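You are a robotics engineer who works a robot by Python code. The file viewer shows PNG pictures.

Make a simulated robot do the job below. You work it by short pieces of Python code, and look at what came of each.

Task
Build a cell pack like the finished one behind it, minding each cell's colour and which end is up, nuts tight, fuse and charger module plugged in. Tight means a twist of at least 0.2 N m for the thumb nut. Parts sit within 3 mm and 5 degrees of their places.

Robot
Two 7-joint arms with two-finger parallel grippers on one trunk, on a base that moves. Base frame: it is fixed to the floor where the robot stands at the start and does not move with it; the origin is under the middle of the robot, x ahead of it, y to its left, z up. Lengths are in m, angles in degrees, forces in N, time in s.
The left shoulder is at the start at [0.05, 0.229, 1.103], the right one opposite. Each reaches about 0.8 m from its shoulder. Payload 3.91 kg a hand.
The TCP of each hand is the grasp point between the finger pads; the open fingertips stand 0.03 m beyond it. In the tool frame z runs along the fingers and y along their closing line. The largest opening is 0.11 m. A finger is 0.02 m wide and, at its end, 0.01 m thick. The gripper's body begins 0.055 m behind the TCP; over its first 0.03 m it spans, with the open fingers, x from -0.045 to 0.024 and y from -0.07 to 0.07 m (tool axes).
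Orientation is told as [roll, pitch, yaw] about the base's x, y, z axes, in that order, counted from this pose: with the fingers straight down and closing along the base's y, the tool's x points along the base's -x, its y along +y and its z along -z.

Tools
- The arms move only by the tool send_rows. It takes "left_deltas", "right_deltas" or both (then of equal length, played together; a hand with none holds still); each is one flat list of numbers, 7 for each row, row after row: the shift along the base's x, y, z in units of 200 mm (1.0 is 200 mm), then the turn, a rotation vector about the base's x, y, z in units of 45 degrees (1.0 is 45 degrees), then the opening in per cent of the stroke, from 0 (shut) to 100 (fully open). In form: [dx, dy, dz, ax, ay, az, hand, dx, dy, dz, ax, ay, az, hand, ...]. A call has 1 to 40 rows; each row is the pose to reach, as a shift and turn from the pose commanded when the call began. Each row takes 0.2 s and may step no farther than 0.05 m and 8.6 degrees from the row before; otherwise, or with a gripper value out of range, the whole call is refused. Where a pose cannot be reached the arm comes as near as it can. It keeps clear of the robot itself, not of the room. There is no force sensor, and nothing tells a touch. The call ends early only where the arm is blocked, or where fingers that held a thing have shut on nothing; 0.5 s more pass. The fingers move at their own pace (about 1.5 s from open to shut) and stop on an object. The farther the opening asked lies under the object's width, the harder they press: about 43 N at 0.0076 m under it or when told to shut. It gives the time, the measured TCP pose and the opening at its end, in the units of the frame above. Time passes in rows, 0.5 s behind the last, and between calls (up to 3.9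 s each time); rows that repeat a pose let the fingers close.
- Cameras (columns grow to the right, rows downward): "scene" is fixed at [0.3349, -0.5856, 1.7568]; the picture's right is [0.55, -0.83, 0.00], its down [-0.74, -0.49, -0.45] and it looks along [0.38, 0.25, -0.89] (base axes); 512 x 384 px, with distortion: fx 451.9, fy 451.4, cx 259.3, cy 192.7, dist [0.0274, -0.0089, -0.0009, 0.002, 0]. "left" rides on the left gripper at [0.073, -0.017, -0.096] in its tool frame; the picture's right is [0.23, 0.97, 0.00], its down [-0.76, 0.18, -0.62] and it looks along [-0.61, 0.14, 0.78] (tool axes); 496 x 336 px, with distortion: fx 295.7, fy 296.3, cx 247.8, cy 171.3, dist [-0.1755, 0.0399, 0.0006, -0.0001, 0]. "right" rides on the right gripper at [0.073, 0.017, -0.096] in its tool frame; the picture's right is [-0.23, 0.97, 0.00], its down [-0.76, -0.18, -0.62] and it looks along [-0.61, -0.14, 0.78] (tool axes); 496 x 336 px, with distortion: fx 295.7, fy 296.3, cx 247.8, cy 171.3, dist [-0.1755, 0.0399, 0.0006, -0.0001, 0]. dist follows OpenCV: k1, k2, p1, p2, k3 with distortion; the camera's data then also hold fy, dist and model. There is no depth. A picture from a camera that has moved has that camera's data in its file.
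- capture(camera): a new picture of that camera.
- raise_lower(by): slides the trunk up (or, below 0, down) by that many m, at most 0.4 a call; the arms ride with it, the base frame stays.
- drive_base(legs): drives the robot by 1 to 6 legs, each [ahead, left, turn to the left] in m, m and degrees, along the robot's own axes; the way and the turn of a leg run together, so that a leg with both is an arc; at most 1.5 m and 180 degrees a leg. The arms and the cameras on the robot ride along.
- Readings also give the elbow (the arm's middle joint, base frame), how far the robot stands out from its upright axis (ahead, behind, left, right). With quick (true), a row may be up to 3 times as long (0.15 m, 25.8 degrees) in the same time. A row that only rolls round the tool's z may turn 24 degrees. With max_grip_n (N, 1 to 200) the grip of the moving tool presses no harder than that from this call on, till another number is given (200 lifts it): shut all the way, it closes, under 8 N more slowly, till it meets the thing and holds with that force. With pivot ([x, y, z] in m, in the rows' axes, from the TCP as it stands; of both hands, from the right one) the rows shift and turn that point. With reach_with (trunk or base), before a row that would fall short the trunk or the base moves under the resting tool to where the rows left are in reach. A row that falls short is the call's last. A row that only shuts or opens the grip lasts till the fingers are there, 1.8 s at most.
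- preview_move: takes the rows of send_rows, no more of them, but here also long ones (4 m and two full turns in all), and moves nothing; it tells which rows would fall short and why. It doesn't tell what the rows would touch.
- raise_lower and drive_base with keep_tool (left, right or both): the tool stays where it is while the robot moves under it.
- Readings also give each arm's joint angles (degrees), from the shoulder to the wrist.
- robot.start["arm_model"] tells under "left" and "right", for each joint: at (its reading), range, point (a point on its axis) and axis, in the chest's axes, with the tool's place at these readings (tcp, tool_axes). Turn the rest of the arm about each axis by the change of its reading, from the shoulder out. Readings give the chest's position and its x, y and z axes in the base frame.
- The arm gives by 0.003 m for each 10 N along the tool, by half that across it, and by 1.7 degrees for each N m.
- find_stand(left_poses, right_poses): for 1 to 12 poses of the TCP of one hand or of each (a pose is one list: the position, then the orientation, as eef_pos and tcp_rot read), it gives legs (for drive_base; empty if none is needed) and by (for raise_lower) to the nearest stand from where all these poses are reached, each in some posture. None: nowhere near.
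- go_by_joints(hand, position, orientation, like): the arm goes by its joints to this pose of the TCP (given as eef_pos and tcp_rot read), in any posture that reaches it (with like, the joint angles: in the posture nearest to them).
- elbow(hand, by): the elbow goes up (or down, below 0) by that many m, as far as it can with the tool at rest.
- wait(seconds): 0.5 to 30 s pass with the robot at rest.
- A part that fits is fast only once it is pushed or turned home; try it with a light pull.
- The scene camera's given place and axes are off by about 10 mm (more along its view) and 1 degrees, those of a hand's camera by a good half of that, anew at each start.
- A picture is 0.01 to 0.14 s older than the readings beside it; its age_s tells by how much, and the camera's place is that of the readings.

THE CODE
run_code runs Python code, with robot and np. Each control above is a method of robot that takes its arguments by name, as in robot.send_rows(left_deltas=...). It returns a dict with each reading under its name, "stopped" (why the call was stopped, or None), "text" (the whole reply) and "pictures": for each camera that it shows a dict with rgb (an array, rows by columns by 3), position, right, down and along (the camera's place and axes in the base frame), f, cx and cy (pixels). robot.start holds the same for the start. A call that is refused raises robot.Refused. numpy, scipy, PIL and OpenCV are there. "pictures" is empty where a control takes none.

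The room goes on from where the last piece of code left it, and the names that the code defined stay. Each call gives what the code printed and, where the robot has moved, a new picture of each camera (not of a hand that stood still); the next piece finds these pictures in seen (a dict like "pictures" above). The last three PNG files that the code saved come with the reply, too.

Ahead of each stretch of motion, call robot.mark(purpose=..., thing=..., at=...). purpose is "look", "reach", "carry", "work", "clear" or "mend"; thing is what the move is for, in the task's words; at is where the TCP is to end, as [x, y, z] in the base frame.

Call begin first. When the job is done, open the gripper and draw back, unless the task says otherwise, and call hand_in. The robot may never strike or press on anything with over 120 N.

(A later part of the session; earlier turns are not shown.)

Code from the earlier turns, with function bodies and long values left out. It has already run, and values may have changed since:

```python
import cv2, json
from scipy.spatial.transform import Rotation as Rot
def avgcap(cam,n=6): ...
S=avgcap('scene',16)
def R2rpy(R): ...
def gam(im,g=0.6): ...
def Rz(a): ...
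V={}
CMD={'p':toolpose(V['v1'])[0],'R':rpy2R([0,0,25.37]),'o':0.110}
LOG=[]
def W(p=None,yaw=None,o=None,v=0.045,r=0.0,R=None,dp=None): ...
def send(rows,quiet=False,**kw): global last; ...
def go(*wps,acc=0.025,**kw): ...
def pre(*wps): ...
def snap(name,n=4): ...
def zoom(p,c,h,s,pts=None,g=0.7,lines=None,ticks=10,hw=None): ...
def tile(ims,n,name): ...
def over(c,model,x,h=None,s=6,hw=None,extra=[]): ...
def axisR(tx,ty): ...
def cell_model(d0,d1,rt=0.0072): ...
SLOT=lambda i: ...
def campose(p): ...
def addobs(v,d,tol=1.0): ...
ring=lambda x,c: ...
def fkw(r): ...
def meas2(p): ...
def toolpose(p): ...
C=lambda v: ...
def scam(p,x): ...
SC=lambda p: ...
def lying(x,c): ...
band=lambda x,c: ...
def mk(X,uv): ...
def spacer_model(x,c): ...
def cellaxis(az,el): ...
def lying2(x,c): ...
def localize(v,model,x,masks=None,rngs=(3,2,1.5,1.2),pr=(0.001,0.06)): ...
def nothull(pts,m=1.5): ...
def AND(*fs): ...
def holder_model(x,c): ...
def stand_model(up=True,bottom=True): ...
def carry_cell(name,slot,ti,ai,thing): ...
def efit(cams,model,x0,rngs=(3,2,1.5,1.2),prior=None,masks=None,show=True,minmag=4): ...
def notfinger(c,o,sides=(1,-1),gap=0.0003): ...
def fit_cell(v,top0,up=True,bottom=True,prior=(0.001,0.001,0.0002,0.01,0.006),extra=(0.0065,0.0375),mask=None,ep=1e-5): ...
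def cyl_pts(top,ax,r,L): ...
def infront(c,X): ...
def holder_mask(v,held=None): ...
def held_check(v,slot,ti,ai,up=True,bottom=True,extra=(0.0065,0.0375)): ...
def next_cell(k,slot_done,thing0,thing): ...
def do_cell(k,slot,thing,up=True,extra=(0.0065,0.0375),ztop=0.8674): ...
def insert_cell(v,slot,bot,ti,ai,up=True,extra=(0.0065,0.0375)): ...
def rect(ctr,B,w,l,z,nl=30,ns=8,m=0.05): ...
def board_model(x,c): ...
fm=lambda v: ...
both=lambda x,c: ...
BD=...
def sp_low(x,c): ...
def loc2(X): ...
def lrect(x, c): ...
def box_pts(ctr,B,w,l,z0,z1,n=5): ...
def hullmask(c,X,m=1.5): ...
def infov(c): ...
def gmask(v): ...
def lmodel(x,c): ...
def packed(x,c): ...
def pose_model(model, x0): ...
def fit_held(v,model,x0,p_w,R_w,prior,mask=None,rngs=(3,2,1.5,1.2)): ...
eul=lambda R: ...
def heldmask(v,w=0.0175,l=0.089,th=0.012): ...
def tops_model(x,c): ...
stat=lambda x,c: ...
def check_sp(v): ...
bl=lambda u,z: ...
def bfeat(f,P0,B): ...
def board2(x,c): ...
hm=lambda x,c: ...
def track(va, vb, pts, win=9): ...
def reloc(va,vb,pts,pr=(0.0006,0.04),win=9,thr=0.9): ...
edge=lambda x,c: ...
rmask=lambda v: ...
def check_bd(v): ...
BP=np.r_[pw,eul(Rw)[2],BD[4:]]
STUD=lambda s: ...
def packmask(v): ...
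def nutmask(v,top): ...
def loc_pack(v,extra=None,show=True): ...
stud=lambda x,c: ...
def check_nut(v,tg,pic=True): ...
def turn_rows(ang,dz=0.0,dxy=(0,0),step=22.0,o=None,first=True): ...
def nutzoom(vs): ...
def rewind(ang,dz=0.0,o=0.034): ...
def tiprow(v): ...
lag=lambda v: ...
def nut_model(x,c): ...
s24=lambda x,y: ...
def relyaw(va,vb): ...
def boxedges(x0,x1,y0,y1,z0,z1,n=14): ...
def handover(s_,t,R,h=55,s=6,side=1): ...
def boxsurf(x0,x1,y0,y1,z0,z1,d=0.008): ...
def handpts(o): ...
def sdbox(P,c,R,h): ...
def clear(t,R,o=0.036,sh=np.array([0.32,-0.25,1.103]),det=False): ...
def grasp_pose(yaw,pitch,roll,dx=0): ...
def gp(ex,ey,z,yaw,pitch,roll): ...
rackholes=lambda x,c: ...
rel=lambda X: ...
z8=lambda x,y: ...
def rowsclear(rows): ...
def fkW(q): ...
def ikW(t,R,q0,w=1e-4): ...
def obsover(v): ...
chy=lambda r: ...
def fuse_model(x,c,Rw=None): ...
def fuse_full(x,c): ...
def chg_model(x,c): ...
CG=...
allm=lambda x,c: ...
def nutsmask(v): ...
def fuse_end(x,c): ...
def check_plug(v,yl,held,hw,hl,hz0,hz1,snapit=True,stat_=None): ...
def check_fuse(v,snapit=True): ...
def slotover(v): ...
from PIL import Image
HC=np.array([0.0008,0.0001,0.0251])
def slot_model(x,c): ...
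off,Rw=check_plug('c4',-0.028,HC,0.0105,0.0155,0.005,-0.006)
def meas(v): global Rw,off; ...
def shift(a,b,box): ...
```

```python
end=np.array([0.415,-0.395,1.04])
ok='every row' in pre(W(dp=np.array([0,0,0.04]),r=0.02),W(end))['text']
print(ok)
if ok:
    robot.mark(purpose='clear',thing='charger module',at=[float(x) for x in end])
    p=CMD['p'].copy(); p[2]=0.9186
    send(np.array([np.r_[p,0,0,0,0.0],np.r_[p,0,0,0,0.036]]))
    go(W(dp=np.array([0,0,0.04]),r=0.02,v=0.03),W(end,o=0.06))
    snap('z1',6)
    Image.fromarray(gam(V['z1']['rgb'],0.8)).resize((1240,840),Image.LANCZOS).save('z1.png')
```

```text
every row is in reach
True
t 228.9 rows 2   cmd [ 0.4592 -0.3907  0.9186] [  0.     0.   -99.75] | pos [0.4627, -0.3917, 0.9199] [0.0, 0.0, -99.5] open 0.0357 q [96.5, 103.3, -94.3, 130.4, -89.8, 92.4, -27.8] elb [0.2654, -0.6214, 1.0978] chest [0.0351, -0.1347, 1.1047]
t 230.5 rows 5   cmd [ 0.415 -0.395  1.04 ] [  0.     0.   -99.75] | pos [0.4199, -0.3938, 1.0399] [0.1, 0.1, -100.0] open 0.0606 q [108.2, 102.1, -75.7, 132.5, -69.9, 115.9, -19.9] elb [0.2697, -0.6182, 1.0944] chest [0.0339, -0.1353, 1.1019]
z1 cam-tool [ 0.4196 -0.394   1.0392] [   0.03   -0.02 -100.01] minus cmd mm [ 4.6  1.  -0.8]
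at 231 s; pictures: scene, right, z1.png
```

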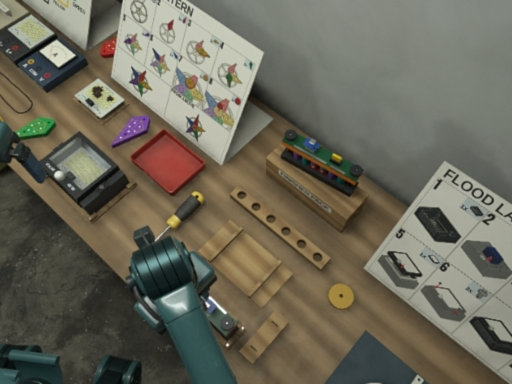

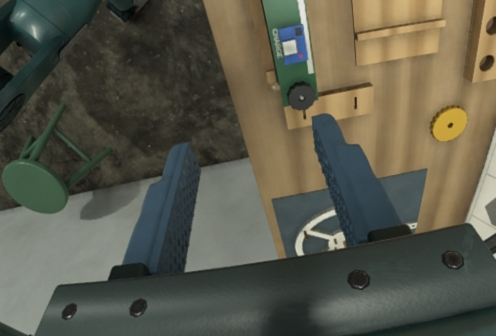

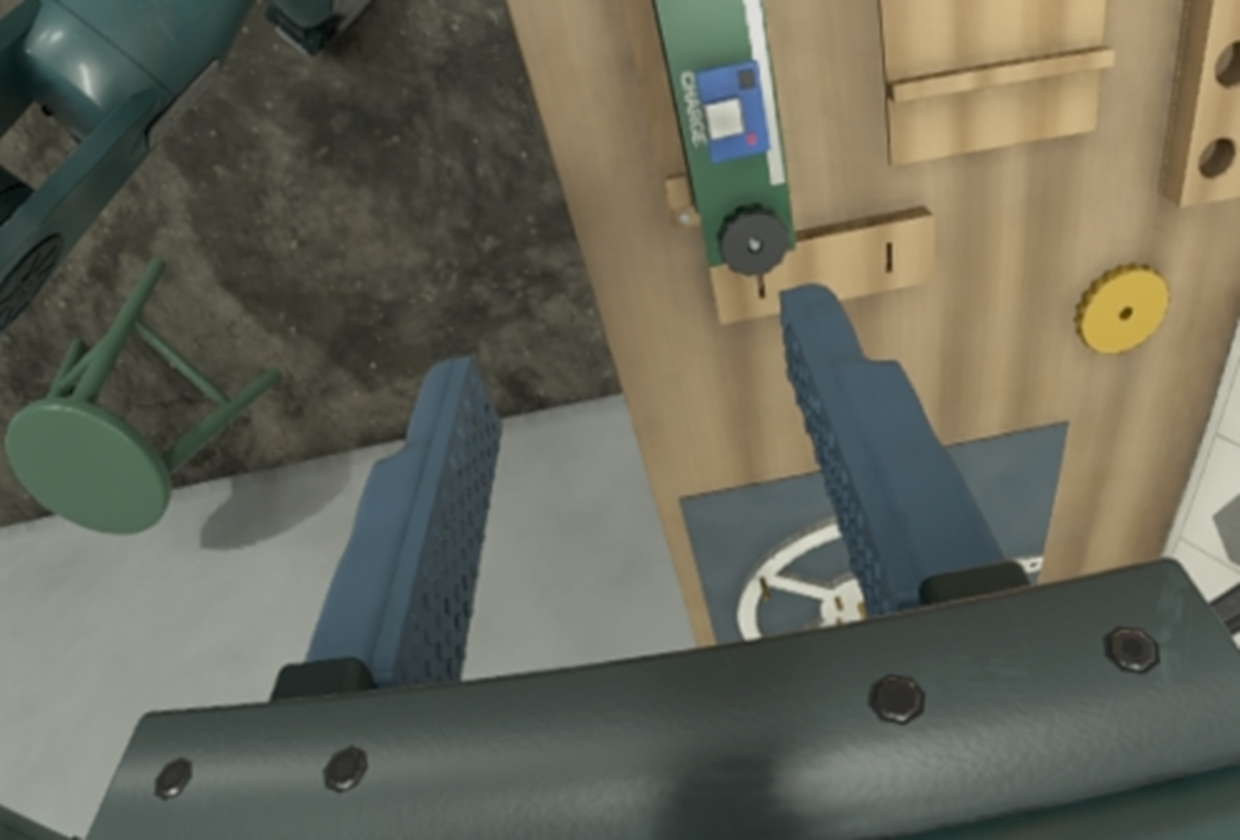

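```python
c=C('z1')
hm_=hullmask(c,box_pts(BP[:3]+Rz(BP[3])@[0,-0.028,0.016],Rz(BP[3]),0.0105,0.0155,0.005,-0.016))
pB,RB=fit_held('z1',board2,BD,np.array([0.4663,-0.3628,0.8767]),Rz(-9.7),[0.002,0.002,0.0003,0.03,0.03,0.2],mask=AND(nutsmask('z1'),hm_))
m2,x2=fit_held.m; im2=over(c,m2,x2,s=5)
pM,RM=fit_held('z1',chg_model,CG,pB+RB@[0,-0.028,0.016],RB,[0.001,0.0003,0.002,0.5,0.5,2])
m1,x1=fit_held.m; im1=over(c,m1,x1,s=10)
print('board',pB,eul(RB),'module on board mm',np.round(RB.T@(pM-pB)*1000,2),'rot',eul(RB.T@RM))
tile([im1,im2],2,'o.png')
sc=avgcap('scene'); lf=avgcap('left')
tile([cv2.resize(np.uint8(S['rgb']),None,fx=1.6,fy=1.6,interpolation=cv2.INTER_CUBIC),cv2.resize(np.uint8(sc['rgb']),None,fx=1.6,fy=1.6,interpolation=cv2.INTER_CUBIC)],2,'cmp.png')
Image.fromarray(gam(lf['rgb'],0.8)).resize((992,672),Image.LANCZOS).save('lf.png')
```

```text
fit [-0.00223, 0.00079, 0.00011, -0.00031, -0.00063, -0.11698] sd [0.00012, 0.00022, 0.00029, 0.02999, 0.02999, 0.15958] n [25] medres px 0.13
fit [0.00152, -0.00014, -0.00057, -0.01976, 0.08634, 0.14893] sd [8e-05, 0.0002, 0.00067, 0.42247, 0.46769, 0.33355] n [83] medres px 0.16
board [ 0.4641 -0.362   0.8768] [-0.   -0.   -9.82] module on board mm [  1.52 -27.88  15.43] rot [-0.03  0.08  0.15]
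at 231 s; pictures: o.png, cmp.png, lf.png
```

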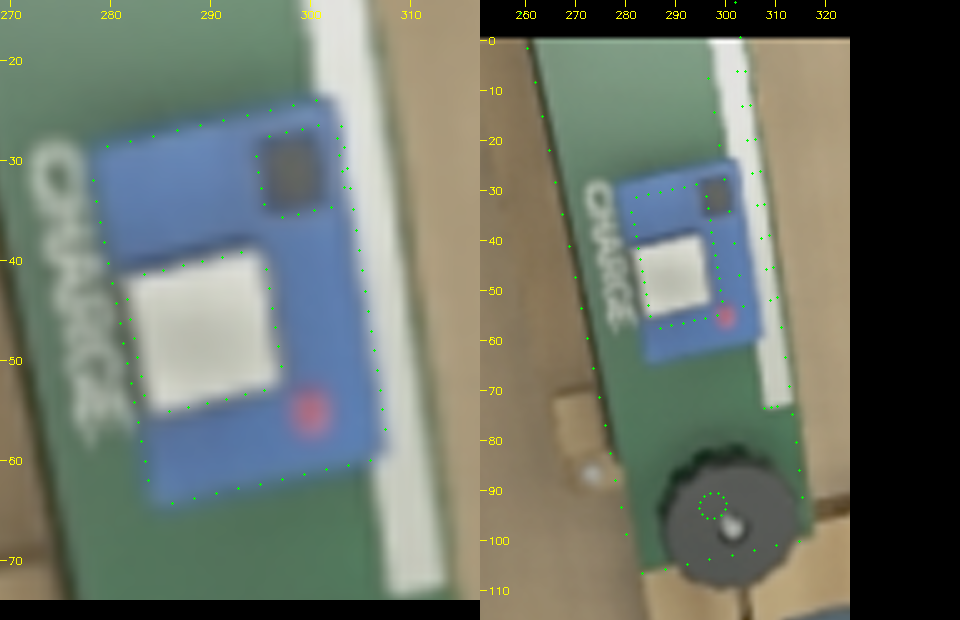

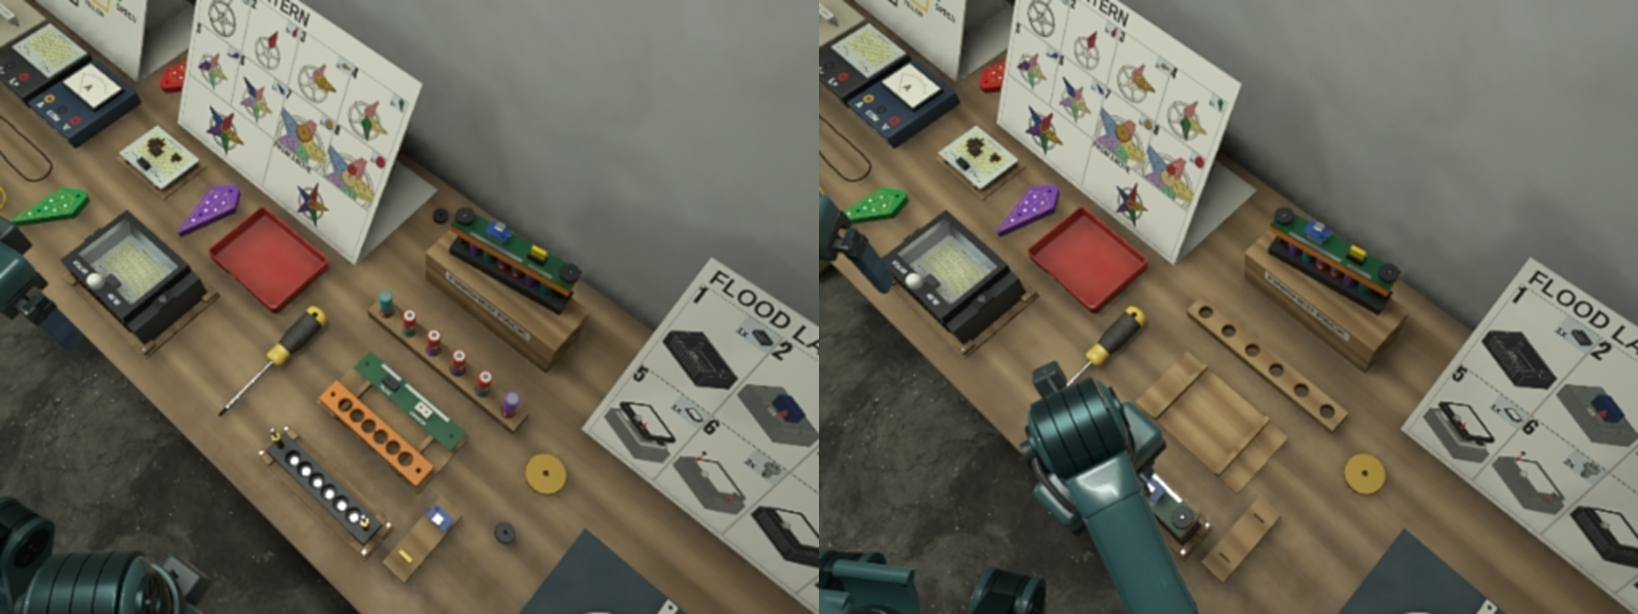

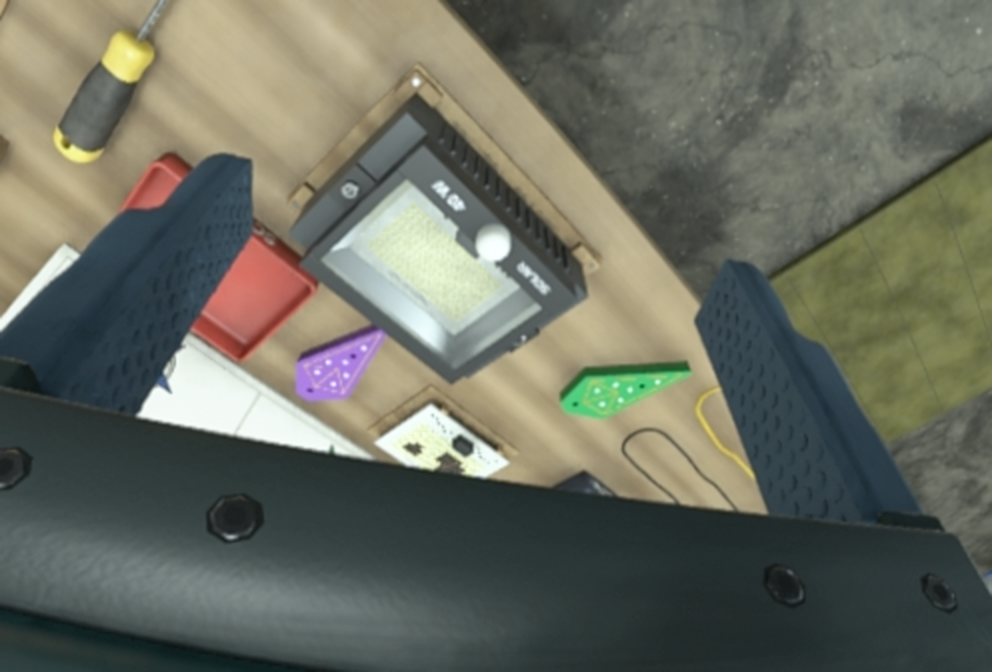

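```python
near=lambda X,uv: ((X-pB)@RB)[:,0]>-0.008
pB2,RB2=fit_held('z1',board2,BD,pB+RB@[0.0015,0,0],Rz(-9.7),[0.002,0.002,0.0003,0.03,0.03,0.2],mask=AND(nutsmask('z1'),hm_,near),rngs=(1.5,1.2,1.2))
m2,x2=fit_held.m; im2=over(c,m2,x2,s=6)
pM,RM=fit_held('z1',chg_model,CG,pB2+RB2@[0,-0.028,0.016],RB2,[0.001,0.0003,0.002,0.5,0.5,2])
print('board',pB2,eul(RB2),'module on board mm',np.round(RB2.T@(pM-pB2)*1000,2),'rot',eul(RB2.T@RM))
tile([im2],1,'o.png')
```

```text
fit [-0.00016, -4e-05, 0.0, -0.0, -3e-05, -0.0036] sd [0.00013, 0.00024, 0.0003, 0.02999, 0.03, 0.14044] n [17] medres px 0.09
fit [0.0002, -2e-05, -0.00119, -0.10909, 0.12702, -0.00171] sd [7e-05, 0.0002, 0.00067, 0.42376, 0.46517, 0.33215] n [82] medres px 0.16
board [ 0.4654 -0.3623  0.8768] [ 0.  -0.  -9.7] module on board mm [  0.2  -27.99  14.81] rot [-0.13  0.11 -0.  ]
at 231 s; pictures: o.png
```

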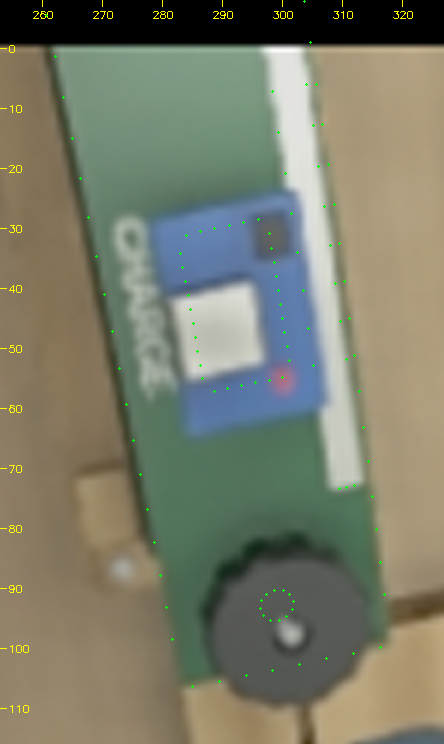

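Request:
hand_in()

```text
Handed in.
```

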